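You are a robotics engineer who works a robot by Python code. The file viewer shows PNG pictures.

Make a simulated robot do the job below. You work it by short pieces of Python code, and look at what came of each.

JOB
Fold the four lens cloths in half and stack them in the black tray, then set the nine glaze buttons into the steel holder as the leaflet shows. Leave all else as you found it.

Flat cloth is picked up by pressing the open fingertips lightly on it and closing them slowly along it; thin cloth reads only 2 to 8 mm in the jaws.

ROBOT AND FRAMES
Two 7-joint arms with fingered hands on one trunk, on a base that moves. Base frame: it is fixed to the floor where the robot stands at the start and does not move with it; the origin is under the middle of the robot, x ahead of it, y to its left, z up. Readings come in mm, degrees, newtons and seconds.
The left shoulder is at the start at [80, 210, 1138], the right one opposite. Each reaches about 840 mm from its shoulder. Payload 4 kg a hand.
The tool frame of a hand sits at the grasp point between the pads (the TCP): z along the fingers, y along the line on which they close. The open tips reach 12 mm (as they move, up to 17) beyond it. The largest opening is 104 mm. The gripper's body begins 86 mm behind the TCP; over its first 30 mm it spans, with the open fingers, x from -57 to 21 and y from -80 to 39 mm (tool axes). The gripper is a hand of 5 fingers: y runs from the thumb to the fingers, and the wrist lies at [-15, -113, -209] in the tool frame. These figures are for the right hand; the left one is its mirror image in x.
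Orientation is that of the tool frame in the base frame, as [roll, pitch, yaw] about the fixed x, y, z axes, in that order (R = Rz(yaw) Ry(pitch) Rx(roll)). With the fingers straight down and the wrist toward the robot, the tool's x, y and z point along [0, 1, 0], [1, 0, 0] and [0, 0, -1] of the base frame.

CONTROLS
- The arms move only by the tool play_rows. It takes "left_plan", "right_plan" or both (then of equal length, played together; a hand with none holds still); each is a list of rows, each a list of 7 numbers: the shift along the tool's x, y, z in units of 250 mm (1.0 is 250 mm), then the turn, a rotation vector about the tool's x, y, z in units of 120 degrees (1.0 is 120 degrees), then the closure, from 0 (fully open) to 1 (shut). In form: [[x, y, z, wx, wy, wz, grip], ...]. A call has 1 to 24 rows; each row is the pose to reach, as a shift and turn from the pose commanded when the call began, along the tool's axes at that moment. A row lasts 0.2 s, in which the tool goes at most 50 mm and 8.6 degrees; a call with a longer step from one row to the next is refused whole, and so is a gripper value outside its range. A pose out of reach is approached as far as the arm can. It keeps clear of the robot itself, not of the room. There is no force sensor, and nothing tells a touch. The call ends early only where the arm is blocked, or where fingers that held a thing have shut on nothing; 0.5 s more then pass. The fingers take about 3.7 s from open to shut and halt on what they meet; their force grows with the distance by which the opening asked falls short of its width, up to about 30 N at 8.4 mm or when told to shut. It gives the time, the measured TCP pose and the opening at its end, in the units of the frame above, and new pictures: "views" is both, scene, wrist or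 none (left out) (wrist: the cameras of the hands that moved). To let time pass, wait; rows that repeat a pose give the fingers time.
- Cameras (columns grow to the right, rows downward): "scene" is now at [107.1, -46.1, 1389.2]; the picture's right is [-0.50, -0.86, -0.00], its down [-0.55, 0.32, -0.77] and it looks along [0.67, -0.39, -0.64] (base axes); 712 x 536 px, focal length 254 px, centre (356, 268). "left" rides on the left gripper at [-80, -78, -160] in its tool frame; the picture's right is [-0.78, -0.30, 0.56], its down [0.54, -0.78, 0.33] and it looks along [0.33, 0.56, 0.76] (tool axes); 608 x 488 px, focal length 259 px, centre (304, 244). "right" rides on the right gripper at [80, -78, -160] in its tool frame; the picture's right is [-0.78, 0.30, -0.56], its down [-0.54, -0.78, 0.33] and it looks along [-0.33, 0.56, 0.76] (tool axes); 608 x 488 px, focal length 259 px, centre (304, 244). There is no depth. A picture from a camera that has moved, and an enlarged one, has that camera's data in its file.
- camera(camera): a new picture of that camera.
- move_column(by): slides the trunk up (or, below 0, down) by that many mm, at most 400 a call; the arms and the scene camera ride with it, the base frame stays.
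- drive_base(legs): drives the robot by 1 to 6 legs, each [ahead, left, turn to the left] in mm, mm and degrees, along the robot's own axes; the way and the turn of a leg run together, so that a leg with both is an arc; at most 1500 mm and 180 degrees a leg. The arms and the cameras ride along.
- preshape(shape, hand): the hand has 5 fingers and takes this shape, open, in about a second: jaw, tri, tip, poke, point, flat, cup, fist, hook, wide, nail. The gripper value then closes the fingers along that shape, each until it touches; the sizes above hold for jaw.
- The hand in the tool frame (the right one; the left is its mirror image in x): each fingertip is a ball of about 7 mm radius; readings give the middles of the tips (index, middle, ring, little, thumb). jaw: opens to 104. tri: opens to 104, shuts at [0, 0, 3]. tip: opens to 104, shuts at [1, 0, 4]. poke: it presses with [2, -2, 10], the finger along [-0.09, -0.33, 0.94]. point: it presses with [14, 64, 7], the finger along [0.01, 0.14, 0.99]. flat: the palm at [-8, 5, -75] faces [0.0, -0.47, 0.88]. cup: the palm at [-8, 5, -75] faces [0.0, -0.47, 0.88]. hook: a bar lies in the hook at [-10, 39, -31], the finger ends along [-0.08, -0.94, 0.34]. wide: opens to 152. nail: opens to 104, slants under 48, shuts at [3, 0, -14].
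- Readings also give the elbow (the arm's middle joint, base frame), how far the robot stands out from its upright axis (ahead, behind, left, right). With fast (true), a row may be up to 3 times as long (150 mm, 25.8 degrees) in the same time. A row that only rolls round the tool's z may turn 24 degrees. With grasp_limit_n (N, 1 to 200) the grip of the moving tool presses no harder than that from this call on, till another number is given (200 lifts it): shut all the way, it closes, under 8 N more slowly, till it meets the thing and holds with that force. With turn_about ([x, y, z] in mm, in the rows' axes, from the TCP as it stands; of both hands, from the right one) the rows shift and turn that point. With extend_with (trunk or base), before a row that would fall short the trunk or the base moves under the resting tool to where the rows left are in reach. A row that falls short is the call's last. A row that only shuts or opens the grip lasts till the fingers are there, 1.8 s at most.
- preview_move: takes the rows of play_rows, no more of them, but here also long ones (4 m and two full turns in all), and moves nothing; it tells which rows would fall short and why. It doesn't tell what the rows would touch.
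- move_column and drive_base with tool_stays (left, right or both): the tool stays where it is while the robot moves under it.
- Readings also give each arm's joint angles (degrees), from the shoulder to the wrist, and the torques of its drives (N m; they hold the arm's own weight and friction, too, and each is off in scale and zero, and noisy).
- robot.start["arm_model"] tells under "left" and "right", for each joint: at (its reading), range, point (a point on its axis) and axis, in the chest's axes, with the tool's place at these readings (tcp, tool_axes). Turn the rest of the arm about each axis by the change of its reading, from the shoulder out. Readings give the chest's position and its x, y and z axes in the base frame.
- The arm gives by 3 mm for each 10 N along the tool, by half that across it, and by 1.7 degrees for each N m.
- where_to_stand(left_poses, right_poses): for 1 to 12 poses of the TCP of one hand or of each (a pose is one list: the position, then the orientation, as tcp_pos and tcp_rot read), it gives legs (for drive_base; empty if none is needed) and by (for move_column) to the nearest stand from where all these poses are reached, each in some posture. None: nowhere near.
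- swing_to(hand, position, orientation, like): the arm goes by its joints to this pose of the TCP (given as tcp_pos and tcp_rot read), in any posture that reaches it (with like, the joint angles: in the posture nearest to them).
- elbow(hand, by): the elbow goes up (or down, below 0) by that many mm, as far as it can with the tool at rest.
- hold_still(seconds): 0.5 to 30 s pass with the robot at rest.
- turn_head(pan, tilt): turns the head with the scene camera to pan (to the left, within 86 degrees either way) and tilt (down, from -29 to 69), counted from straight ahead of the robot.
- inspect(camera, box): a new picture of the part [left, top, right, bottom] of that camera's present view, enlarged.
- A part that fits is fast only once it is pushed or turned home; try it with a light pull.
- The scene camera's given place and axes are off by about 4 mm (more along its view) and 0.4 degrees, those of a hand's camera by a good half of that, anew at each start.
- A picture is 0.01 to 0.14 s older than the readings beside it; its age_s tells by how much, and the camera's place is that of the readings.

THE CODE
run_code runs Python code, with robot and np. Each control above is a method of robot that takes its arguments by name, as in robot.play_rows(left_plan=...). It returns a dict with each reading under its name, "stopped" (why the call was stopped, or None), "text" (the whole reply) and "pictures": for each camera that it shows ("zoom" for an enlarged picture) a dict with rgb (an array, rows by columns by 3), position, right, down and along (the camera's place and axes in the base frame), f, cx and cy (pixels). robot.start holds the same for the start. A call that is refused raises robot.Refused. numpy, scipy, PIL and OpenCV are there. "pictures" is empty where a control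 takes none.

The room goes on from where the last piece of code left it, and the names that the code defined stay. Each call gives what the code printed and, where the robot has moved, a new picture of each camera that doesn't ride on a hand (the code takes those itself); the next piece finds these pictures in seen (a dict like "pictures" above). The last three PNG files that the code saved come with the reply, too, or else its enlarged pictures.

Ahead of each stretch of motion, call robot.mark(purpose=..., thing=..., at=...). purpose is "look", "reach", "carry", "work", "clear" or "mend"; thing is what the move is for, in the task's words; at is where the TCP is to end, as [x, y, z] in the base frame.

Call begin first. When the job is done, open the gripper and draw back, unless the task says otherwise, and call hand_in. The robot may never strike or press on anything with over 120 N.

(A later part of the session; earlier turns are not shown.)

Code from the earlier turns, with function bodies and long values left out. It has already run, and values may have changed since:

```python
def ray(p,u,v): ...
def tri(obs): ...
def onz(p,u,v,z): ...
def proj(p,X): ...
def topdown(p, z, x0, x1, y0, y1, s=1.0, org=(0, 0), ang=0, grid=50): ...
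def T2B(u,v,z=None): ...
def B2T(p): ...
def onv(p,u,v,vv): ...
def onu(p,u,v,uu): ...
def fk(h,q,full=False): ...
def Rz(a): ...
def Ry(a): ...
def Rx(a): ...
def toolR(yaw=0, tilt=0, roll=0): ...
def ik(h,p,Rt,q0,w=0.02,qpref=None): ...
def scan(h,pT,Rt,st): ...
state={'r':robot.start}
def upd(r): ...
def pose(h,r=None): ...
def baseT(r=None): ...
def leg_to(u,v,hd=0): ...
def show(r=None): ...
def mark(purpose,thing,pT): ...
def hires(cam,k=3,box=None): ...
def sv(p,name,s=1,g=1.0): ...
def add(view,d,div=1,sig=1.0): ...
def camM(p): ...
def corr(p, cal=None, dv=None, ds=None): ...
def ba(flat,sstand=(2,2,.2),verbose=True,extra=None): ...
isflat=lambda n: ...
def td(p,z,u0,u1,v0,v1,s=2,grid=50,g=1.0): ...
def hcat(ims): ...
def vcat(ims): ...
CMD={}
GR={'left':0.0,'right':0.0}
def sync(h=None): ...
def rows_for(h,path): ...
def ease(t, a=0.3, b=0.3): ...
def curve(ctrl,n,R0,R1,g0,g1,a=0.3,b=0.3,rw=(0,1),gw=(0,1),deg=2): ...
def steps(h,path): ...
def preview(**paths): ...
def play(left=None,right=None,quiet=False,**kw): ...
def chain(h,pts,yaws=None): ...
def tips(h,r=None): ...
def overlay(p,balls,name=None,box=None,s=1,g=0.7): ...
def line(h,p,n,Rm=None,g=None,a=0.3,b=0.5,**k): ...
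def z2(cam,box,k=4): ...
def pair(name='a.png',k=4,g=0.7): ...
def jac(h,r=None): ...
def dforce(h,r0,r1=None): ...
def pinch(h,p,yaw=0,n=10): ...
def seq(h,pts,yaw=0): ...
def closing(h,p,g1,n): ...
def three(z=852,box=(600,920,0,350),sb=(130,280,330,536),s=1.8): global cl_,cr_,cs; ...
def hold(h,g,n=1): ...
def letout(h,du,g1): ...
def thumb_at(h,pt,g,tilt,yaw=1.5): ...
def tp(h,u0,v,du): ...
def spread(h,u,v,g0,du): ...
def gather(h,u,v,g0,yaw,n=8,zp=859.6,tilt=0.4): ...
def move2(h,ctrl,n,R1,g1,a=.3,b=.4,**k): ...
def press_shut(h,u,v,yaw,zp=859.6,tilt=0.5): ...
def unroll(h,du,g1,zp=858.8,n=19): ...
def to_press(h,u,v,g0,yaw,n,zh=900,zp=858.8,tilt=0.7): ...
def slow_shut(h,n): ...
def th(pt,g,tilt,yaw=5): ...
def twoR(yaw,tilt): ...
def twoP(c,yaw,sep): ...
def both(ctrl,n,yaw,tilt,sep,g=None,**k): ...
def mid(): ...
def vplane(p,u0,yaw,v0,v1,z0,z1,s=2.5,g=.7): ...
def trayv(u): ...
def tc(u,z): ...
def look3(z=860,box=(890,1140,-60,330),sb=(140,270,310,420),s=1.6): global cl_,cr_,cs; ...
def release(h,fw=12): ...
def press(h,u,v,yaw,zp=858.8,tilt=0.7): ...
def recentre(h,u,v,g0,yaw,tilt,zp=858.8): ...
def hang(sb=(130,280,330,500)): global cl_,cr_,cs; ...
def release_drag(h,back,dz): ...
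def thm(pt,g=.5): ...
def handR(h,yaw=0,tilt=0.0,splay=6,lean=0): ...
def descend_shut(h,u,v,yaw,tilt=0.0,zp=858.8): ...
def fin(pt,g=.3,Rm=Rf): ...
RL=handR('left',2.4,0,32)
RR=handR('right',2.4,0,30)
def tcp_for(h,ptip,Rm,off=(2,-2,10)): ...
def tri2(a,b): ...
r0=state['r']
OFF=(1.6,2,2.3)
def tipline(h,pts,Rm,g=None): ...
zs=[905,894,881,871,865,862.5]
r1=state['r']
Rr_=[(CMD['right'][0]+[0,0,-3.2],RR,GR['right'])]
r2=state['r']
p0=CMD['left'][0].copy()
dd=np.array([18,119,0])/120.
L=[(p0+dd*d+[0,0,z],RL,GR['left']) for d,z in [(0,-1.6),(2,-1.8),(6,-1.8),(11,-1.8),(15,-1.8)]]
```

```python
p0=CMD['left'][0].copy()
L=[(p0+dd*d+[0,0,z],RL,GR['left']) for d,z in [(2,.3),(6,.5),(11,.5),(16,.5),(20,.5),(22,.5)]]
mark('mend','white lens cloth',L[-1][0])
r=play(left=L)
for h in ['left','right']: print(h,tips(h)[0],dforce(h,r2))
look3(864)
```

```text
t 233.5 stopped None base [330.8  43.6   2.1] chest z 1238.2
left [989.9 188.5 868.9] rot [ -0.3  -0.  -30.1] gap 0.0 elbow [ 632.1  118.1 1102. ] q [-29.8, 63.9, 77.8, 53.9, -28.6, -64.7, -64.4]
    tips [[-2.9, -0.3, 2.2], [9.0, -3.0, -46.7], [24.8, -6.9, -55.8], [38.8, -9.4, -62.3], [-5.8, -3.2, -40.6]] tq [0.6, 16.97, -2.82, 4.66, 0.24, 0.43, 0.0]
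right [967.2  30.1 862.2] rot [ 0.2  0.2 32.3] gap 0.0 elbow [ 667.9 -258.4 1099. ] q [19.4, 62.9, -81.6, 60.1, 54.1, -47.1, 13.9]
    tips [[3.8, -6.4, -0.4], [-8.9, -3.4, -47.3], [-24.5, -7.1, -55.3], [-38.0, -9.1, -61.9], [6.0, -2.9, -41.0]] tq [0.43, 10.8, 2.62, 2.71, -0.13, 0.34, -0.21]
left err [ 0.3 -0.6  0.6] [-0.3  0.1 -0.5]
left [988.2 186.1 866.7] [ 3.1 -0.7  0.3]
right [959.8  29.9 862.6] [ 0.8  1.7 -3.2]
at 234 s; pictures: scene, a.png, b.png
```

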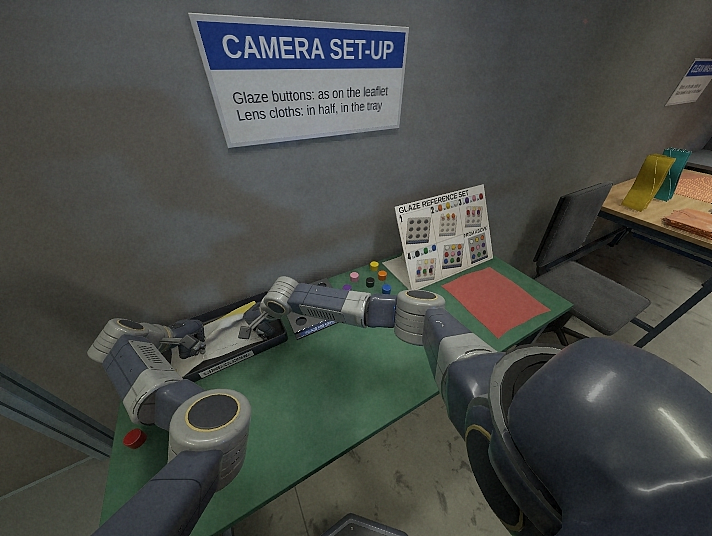

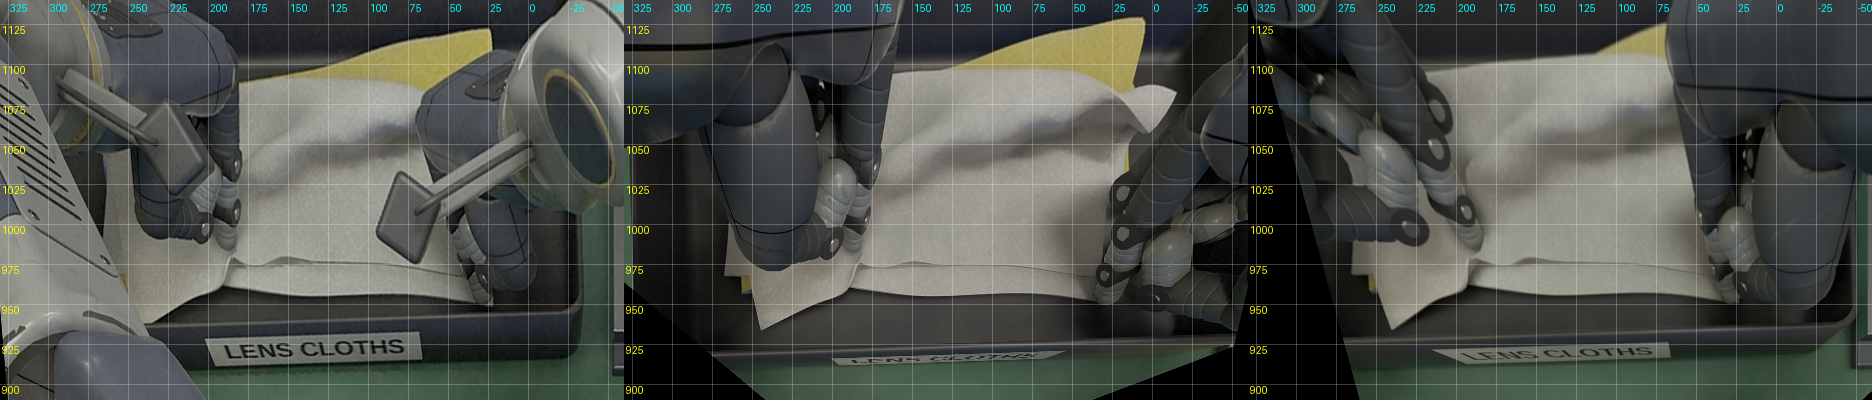

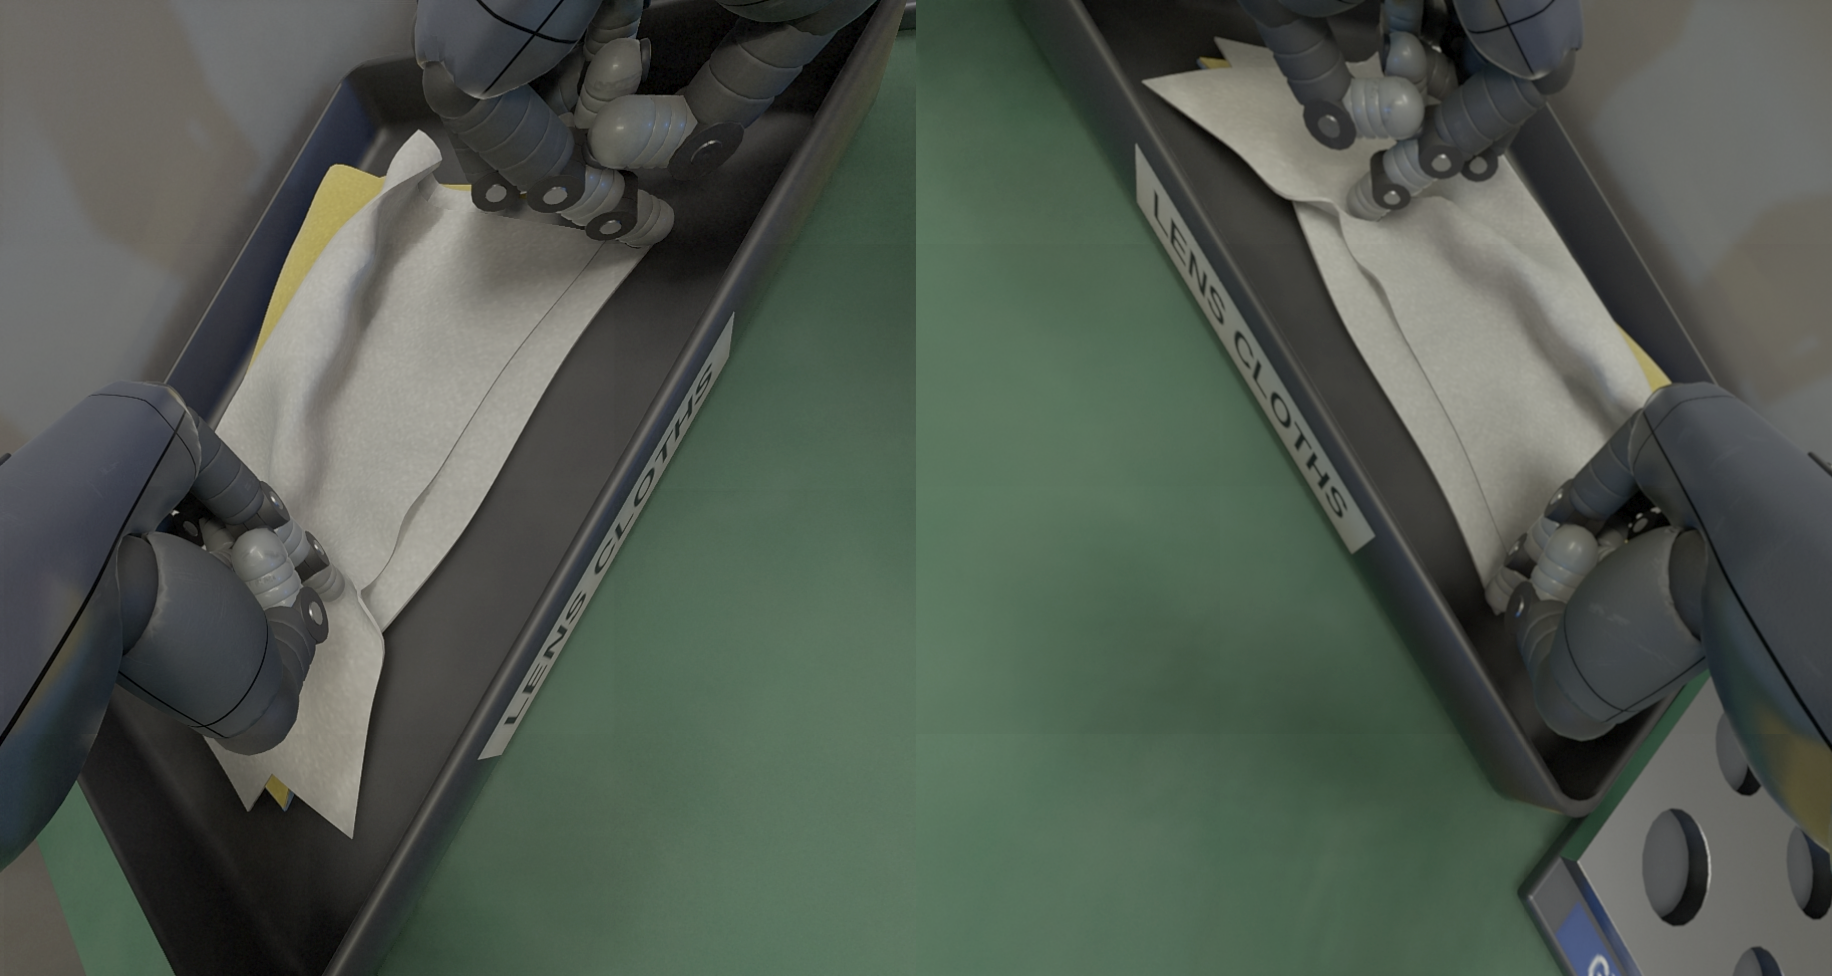

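```python
p0=CMD['left'][0].copy()
L=curve([p0,p0+[0,0,22],p0+[-22,42,24]],6,RL,RL,GR['left'],GR['left'],.3,.4)
mark('mend','white lens cloth',L[-1][0])
r=play(left=L)
for h in ['left','right']: print(h,tips(h)[0],dforce(h,r1))
look3(864)
```

```text
t 235.6 stopped None base [330.8  43.6   2.1] chest z 1238.4
left [967.8 231.  891.7] rot [ -0.2   0.1 -30.1] gap 0.0 elbow [ 634.5  120.1 1105. ] q [-29.0, 64.3, 78.5, 62.7, -27.4, -72.8, -69.9]
    tips [[-2.9, -0.3, 2.2], [9.0, -3.0, -46.7], [24.8, -6.9, -55.8], [38.8, -9.4, -62.3], [-5.8, -3.2, -40.6]] tq [0.05, 18.42, -3.58, 4.09, 0.92, 0.32, 0.13]
right [967.2  30.3 864.7] rot [ 0.2 -0.  32.3] gap 0.0 elbow [ 667.9 -258.4 1100. ] q [19.4, 63.0, -81.5, 60.2, 54.2, -47.2, 13.9]
    tips [[1.8, -1.0, 3.4], [-8.9, -3.4, -47.3], [-24.5, -7.1, -55.3], [-38.0, -9.1, -61.9], [6.0, -2.9, -41.0]] tq [0.02, 10.27, 2.13, 2.32, -0.02, 0.43, -0.2]
left err [ 0.2 -0.1 -0.6] [-0.2  0.1 -0.5]
left [966.1 228.6 889.5] [-0.4  0.6 -0.1]
right [965.4  31.3 861.3] [0.  0.6 2.7]
at 236 s; pictures: scene, a.png, b.png
```

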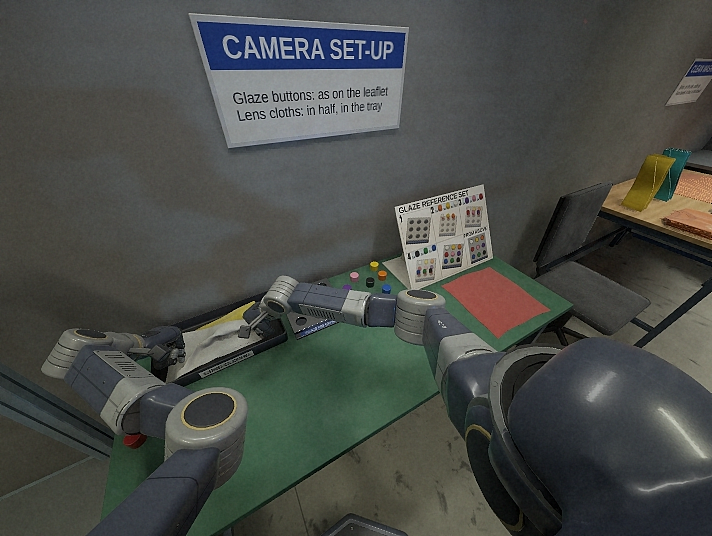

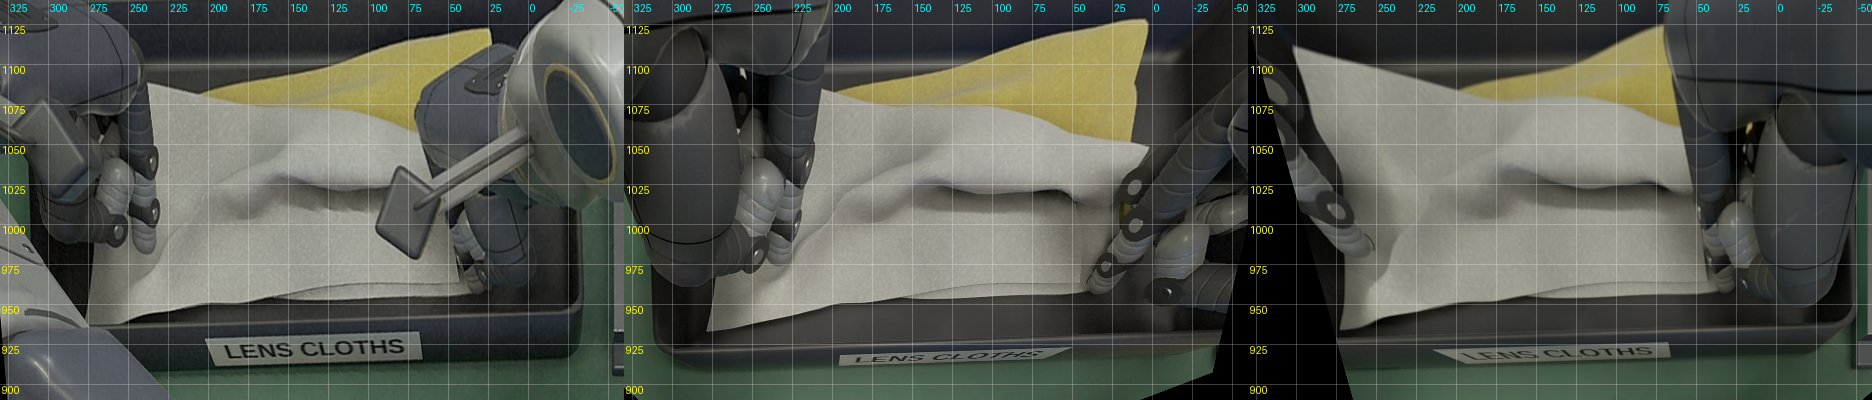

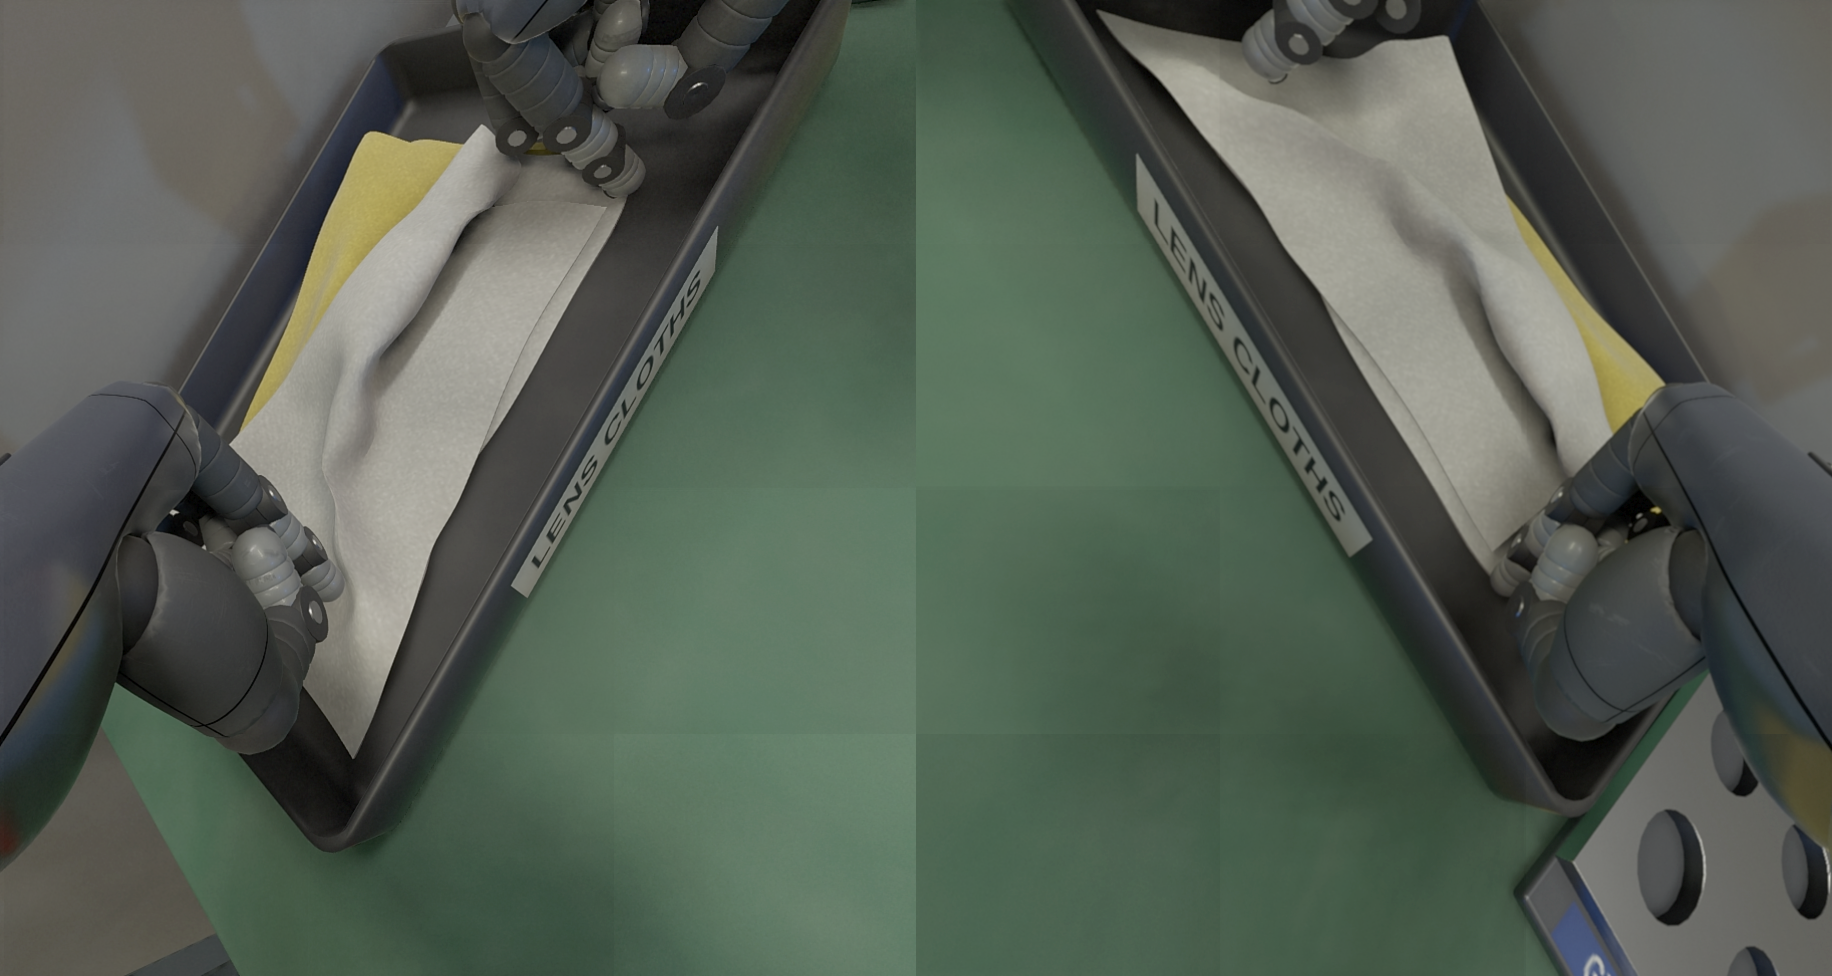

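```python
a=hires('right',6,(120,0,260,90));b=hires('left',6,(260,240,380,390))
ta=tips('left')[0]
hcat([overlay(a,[(ta,7)]),overlay(b,[(ta,7)])]).save('a.png')
c=hires('scene',6,(150,290,290,400));overlay(c,[(ta,7)]).save('b.png')
print(state['r']['text'])
```

```text
time_s: 235.6
left_tcp_pos: [984.6, -143.2, 891.7]
left_tcp_rot: [180.0, 0.2, 38.2]
left_finger_gap: 0.0
left_shape: poke
left_fingertips: [[-2.9, -0.3, 2.2], [9.0, -3.0, -46.7], [24.8, -6.9, -55.8], [38.8, -9.4, -62.3], [-5.8, -3.2, -40.6]]
left_joint angles: [-29.0, 64.3, 78.5, 62.7, -27.4, -72.8, -69.9]
left_joint torques: [0.05, 18.42, -3.58, 4.09, 0.92, 0.32, 0.13]
left_elbow: [634.0, -123.0, 1105.0]
right_tcp_pos: [909.9, -329.5, 864.7]
right_tcp_rot: [179.9, -0.2, 100.6]
right_finger_gap: 0.0
right_shape: poke
right_fingertips: [[1.8, -1.0, 3.4], [-8.9, -3.4, -47.3], [-24.5, -7.1, -55.3], [-38.0, -9.1, -61.9], [6.0, -2.9, -41.0]]
right_joint angles: [19.4, 63.0, -81.5, 60.2, 54.2, -47.2, 13.9]
right_joint torques: [0.02, 10.27, 2.13, 2.32, -0.02, 0.43, -0.2]
right_elbow: [525.0, -487.0, 1100.0]
left joints allow a turn about the tool's z of: [60.0, -130.0]
trunk travel left (down, up): [-614.0, 226.0]
robot x, y, heading: [323.5, -81.8, -19.6]
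stands out: [700.0, 270.0, 300.0, 390.0]
chest position: [328.6, -81.6, 1238.4]
chest axes: [[0.9424, -0.3345, -0.0025], [0.3345, 0.9424, 0.0004], [0.0022, -0.0012, 1.0]]
head pan, tilt: [-30.2, 39.4]
at 236 s; pictures: a.png, b.png
```

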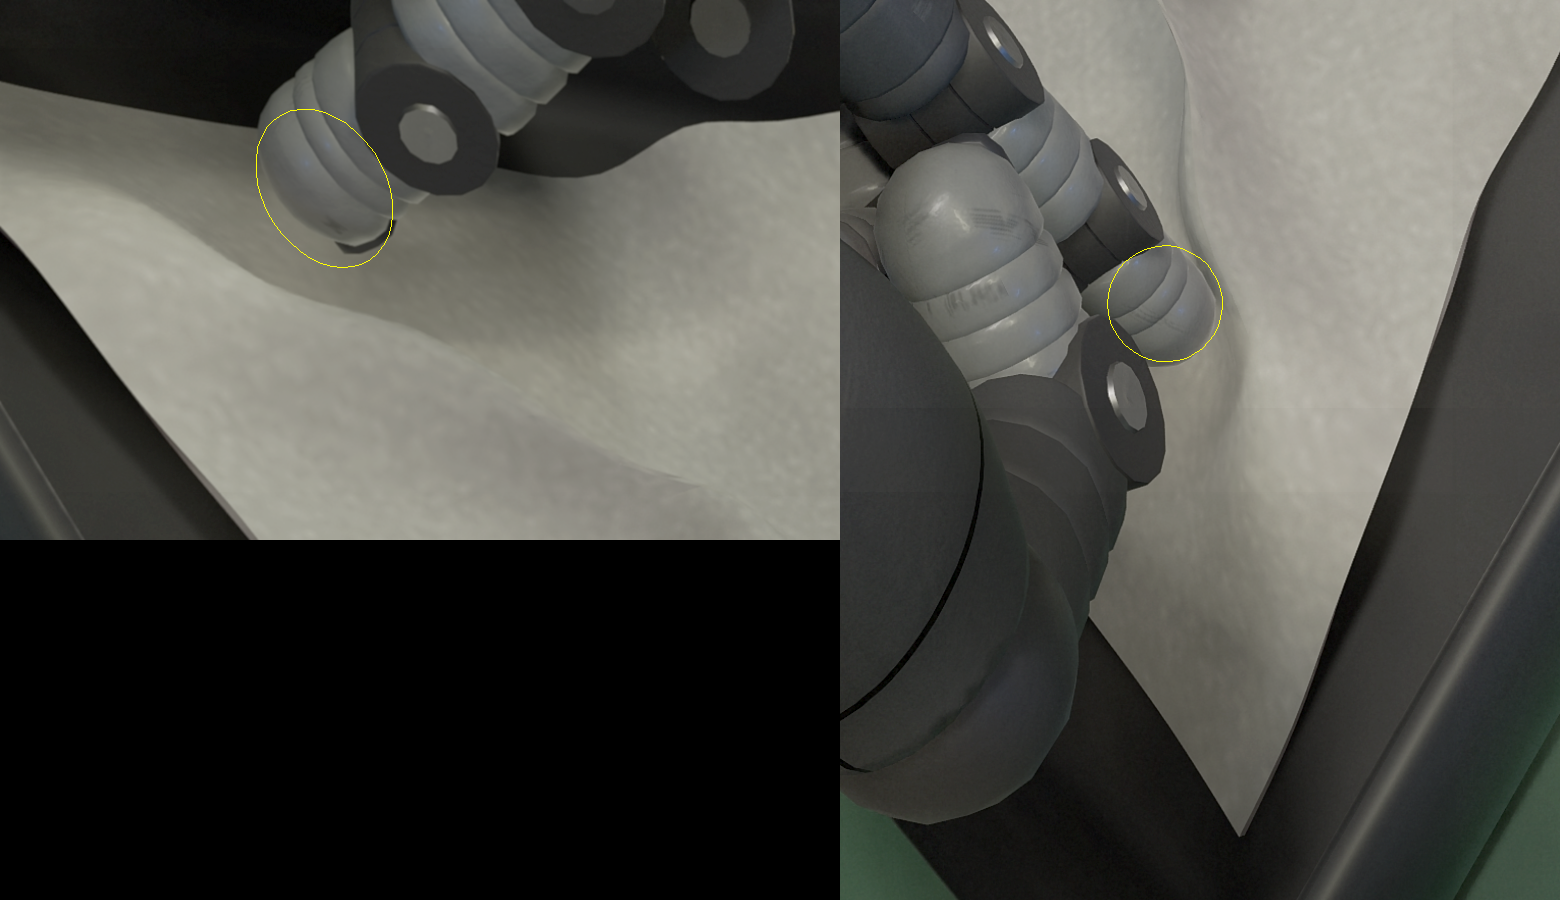

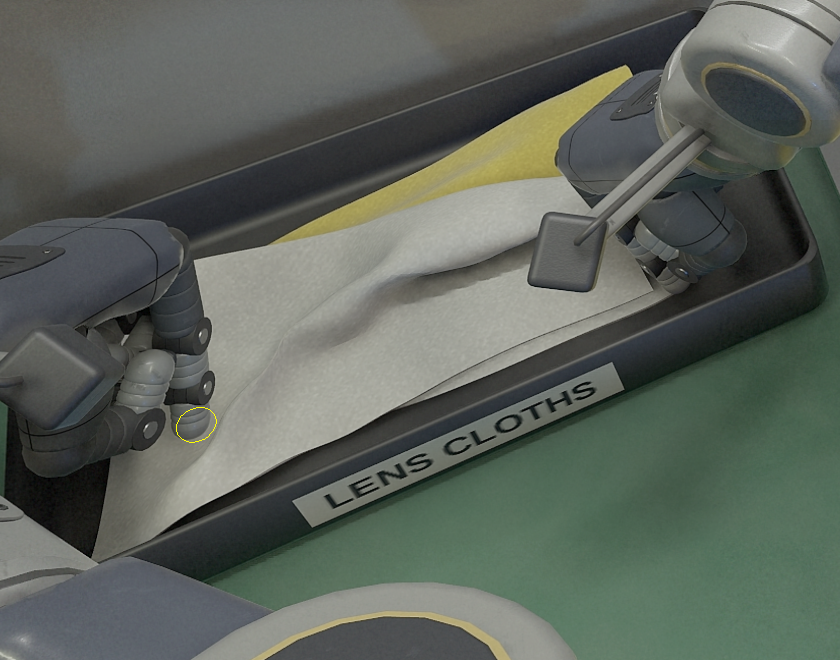

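```python
p0=CMD['left'][0].copy()
L=curve([p0,p0+[18,-6,6],p0+[36,-9,-6]],7,RL,RL,GR['left'],GR['left'],.3,.4)
mark('mend','white lens cloth',L[-1][0])
r=play(left=L)
for h in ['left','right']: print(h,tips(h)[0],dforce(h,r1))
look3(864)
c=hires('scene',6,(150,290,290,400));overlay(c,[]).save('c.png')
```

```text
t 237.4 stopped None base [330.8  43.6   2.1] chest z 1238.4
left [1003.9  222.5  885.8] rot [ -0.3   0.1 -30.1] gap 0.0 elbow [ 651.7  142.  1113. ] q [-23.4, 66.3, 75.7, 50.0, -29.4, -66.8, -65.3]
    tips [[-3.1, 0.5, 3.3], [9.0, -3.0, -46.7], [24.8, -6.9, -55.8], [38.8, -9.4, -62.3], [-5.8, -3.2, -40.6]] tq [0.24, 20.26, -3.07, 4.11, 0.93, 0.44, 0.08]
right [967.6  30.4 864.9] rot [ 0.2 -0.  32.3] gap 0.0 elbow [ 667.9 -258.4 1100. ] q [19.5, 63.0, -81.5, 60.3, 54.1, -47.1, 13.9]
    tips [[1.7, 1.1, 3.2], [-8.9, -3.4, -47.3], [-24.5, -7.1, -55.3], [-38.0, -9.1, -61.9], [6.0, -2.9, -41.0]] tq [0.13, 9.85, 1.97, 2.36, -0.03, 0.32, -0.17]
left err [ 0.3  0.5 -0.5] [-0.3  0.1 -0.5]
left [1002.7  219.6  882.5] [-0.9  0.7 -2.3]
right [967.6  32.5 861.7] [0.8 0.9 2.9]
at 237 s; pictures: scene, a.png, b.png, c.png
```

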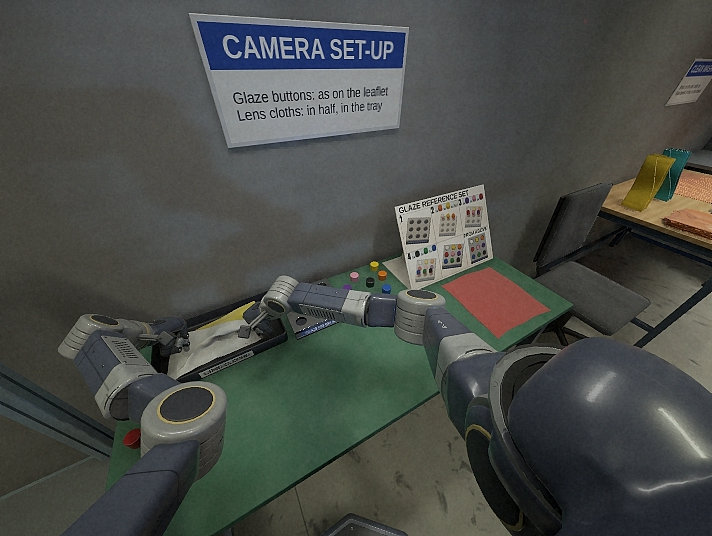

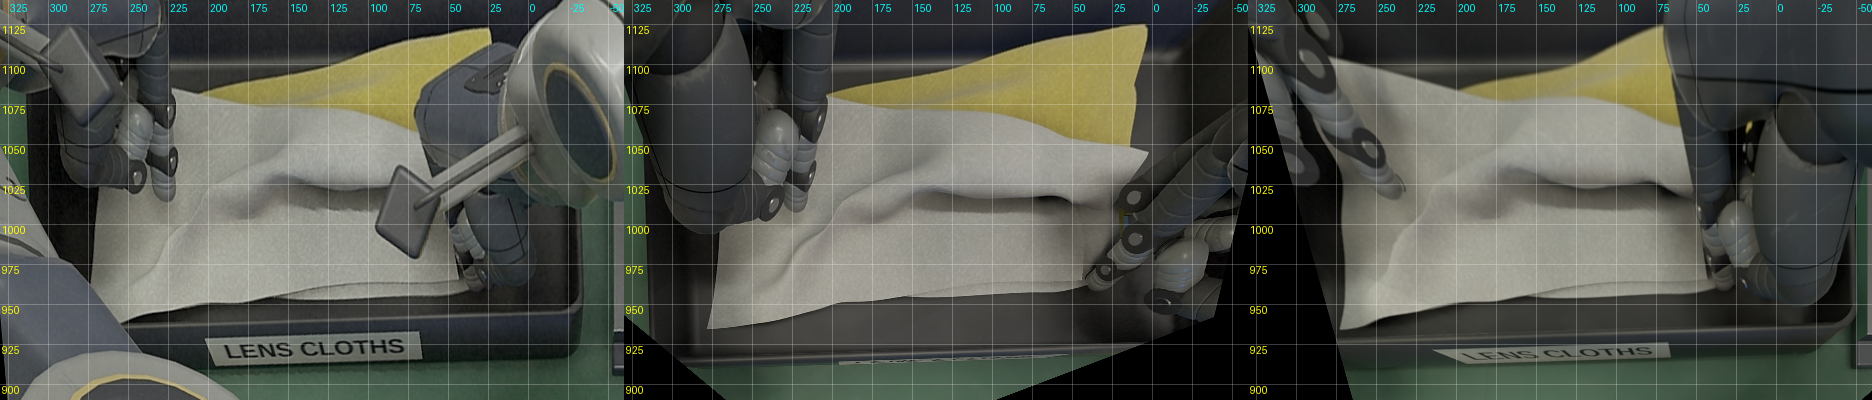

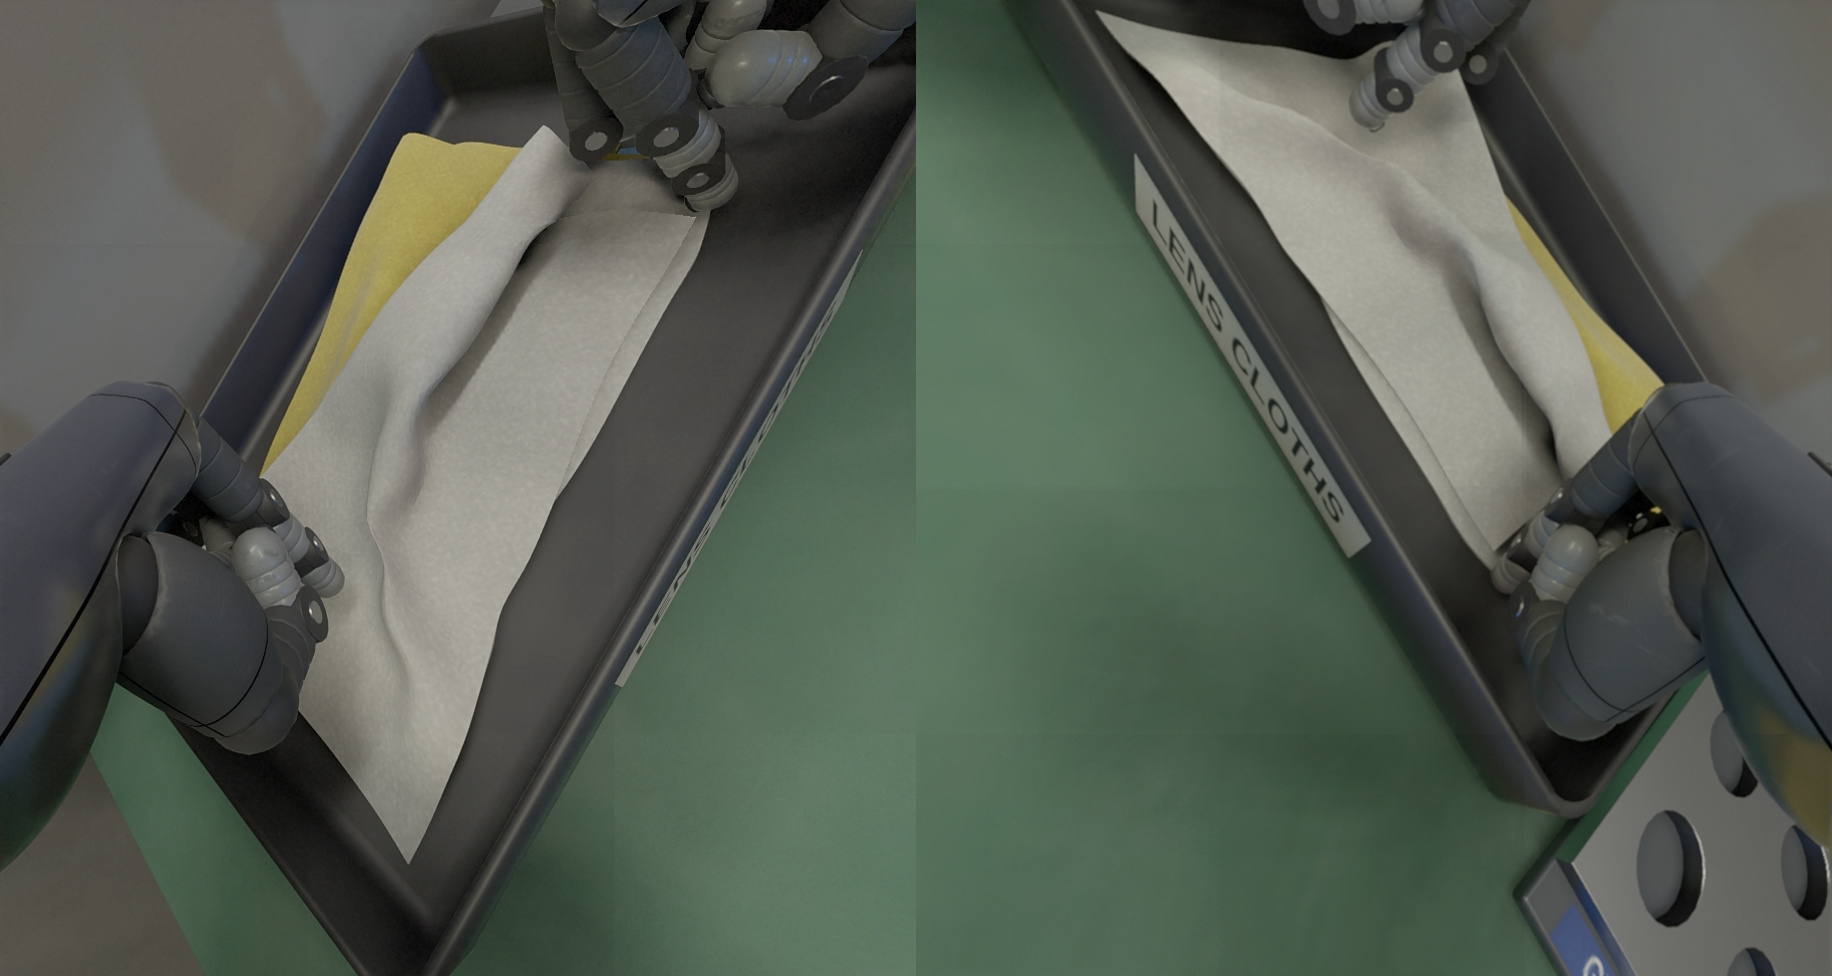

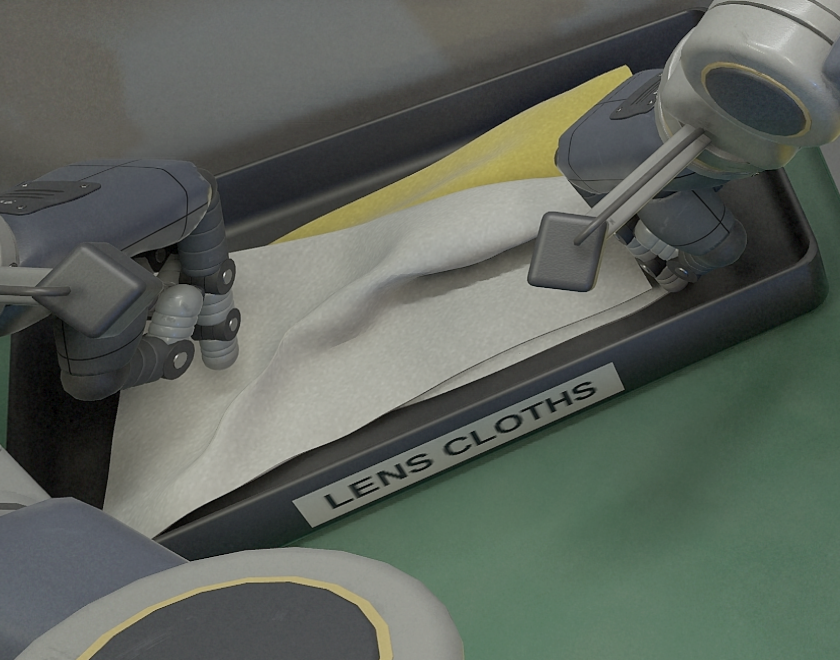

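```python
sync('right')
RR2=handR('right',2.4,10,28)
p0=CMD['right'][0].copy()
pe=tcp_for('right',(988,55,878),RR2,OFF)
Rr_=curve([p0,p0+[0,0,22],pe+[-8,-6,8],pe],7,RR,RR2,GR['right'],GR['right'],.3,.3,rw=(.2,1))
mark('mend','white lens cloth',pe)
r=play(right=Rr_)
for h in ['left','right']: print(h,tips(h)[0])
look3(864)
c=hires('scene',6,(150,290,290,400));overlay(c,[]).save('c.png')
```

```text
t 239.2 stopped None base [330.8  43.6   2.1] chest z 1238.4
left [1004.3  222.5  885.1] rot [ -0.3   0.1 -30.1] gap 0.0 elbow [ 650.7  141.6 1113. ] q [-23.5, 66.2, 75.8, 50.2, -29.4, -66.8, -65.4]
    tips [[-3.1, 0.5, 3.3], [9.0, -3.0, -46.7], [24.8, -6.9, -55.8], [38.8, -9.4, -62.3], [-5.8, -3.2, -40.6]] tq [0.36, 20.0, -3.01, 3.97, 0.91, 0.38, 0.09]
right [986.1  52.6 876.5] rot [ 2.6 -9.5 30.4] gap 0.0 elbow [ 660.4 -255.9 1085. ] q [19.5, 60.0, -80.2, 62.6, 42.9, -39.3, 22.0]
    tips [[1.6, 0.1, 3.2], [-8.9, -3.4, -47.3], [-24.5, -7.1, -55.3], [-38.0, -9.1, -61.9], [6.0, -2.9, -41.0]] tq [0.58, 11.37, 3.49, 3.6, -0.16, 0.81, -0.06]
right err [-0.6  0.2 -3.4] [-0.2  0.3  0.1]
left [1003.2  219.6  881.8]
right [985.9  54.3 873.4]
at 239 s; pictures: scene, a.png, b.png, c.png
```

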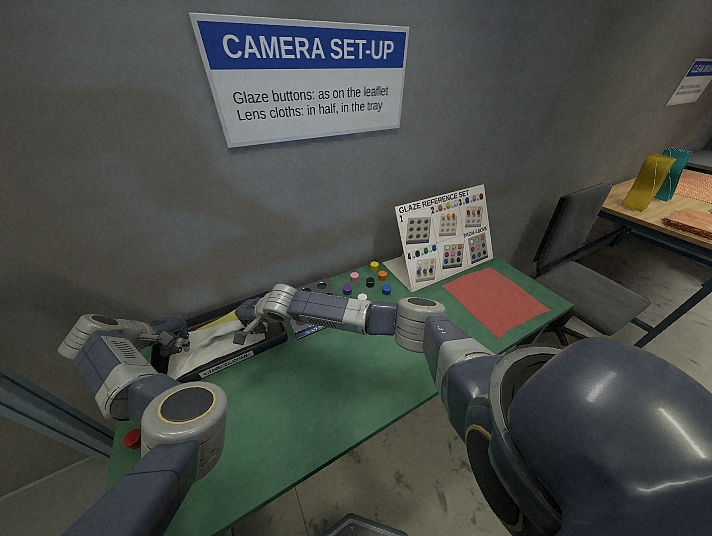

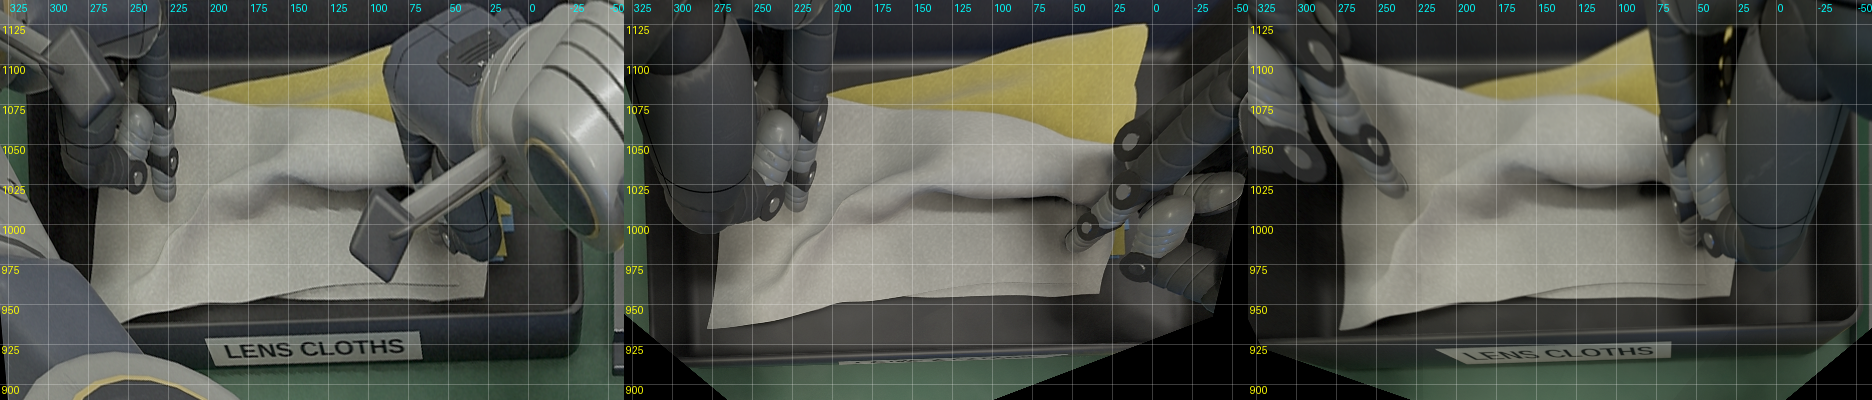

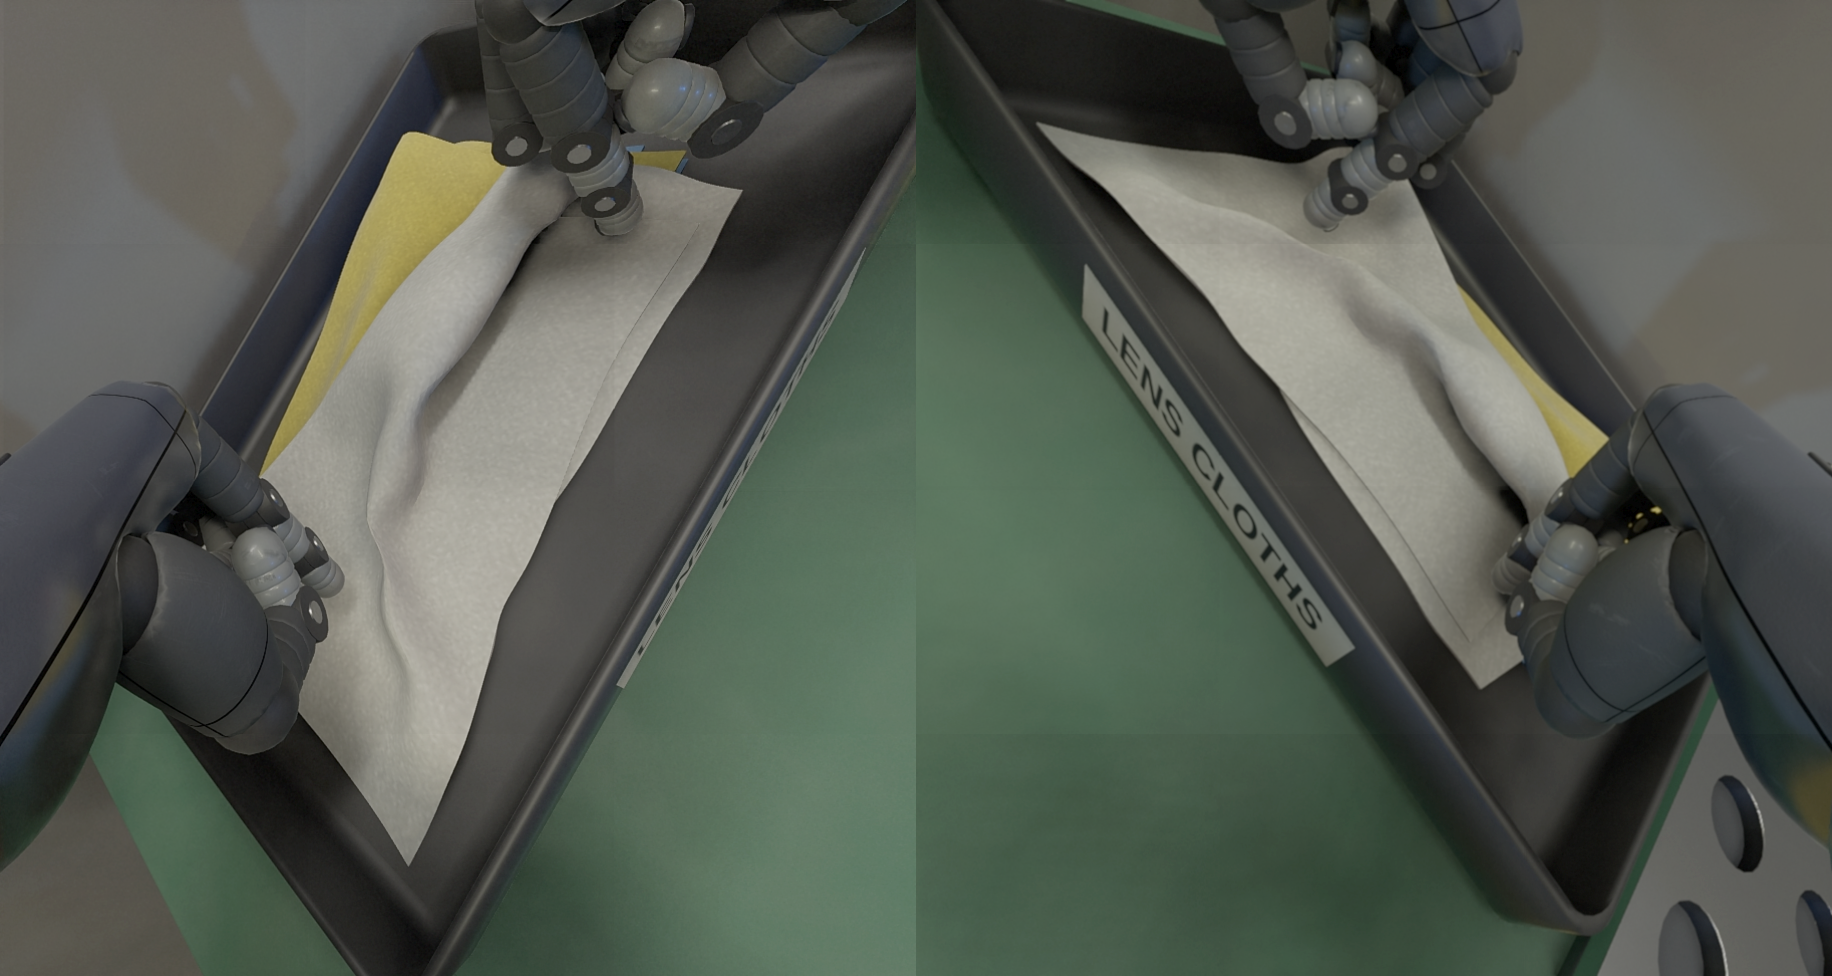

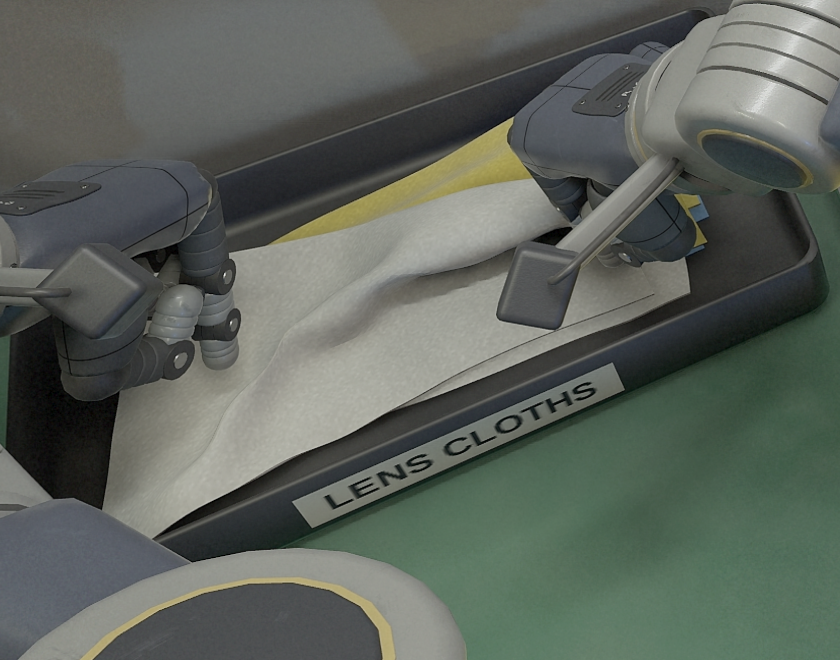

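```python
sync('right')
RR2=CMD['right'][1]
p0=CMD['right'][0].copy()
Rr_=curve([p0,p0+[35,-3,0],p0+[66,-8,7]],9,RR2,RR2,GR['right'],GR['right'],.25,.25)
mark('mend','white lens cloth',Rr_[-1][0])
r=play(right=Rr_)
for h in ['left','right']: print(h,tips(h)[0])
look3(864)
c=hires('scene',6,(150,290,290,400));overlay(c,[]).save('c.png')
```

```text
t 241.8 stopped None base [330.8  43.6   2.1] chest z 1238.2
left [1004.3  222.5  885.1] rot [ -0.3   0.1 -30.1] gap 0.0 elbow [ 650.7  141.6 1113. ] q [-23.6, 66.2, 75.8, 50.2, -29.3, -66.8, -65.5]
    tips [[-3.1, 0.5, 3.3], [9.0, -3.0, -46.7], [24.8, -6.9, -55.8], [38.8, -9.4, -62.3], [-5.8, -3.2, -40.6]] tq [0.26, 19.98, -3.02, 3.91, 0.89, 0.4, 0.1]
right [1051.8   43.6  882.7] rot [ 2.5 -9.5 30.4] gap 0.0 elbow [ 687.4 -218.3 1113. ] q [10.2, 66.1, -76.4, 41.2, 61.6, -33.8, 3.4]
    tips [[1.6, 0.1, 3.2], [-8.9, -3.4, -47.3], [-24.5, -7.1, -55.3], [-38.0, -9.1, -61.9], [6.0, -2.9, -41.0]] tq [-0.13, 13.44, 2.49, 3.2, 0.01, 0.94, -0.11]
right err [-0.3 -1.  -0.8] [-0.1 -0.1 -0. ]
left [1003.2  219.6  881.8]
right [1051.6   45.3  879.6]
at 242 s; pictures: scene, a.png, b.png, c.png
```

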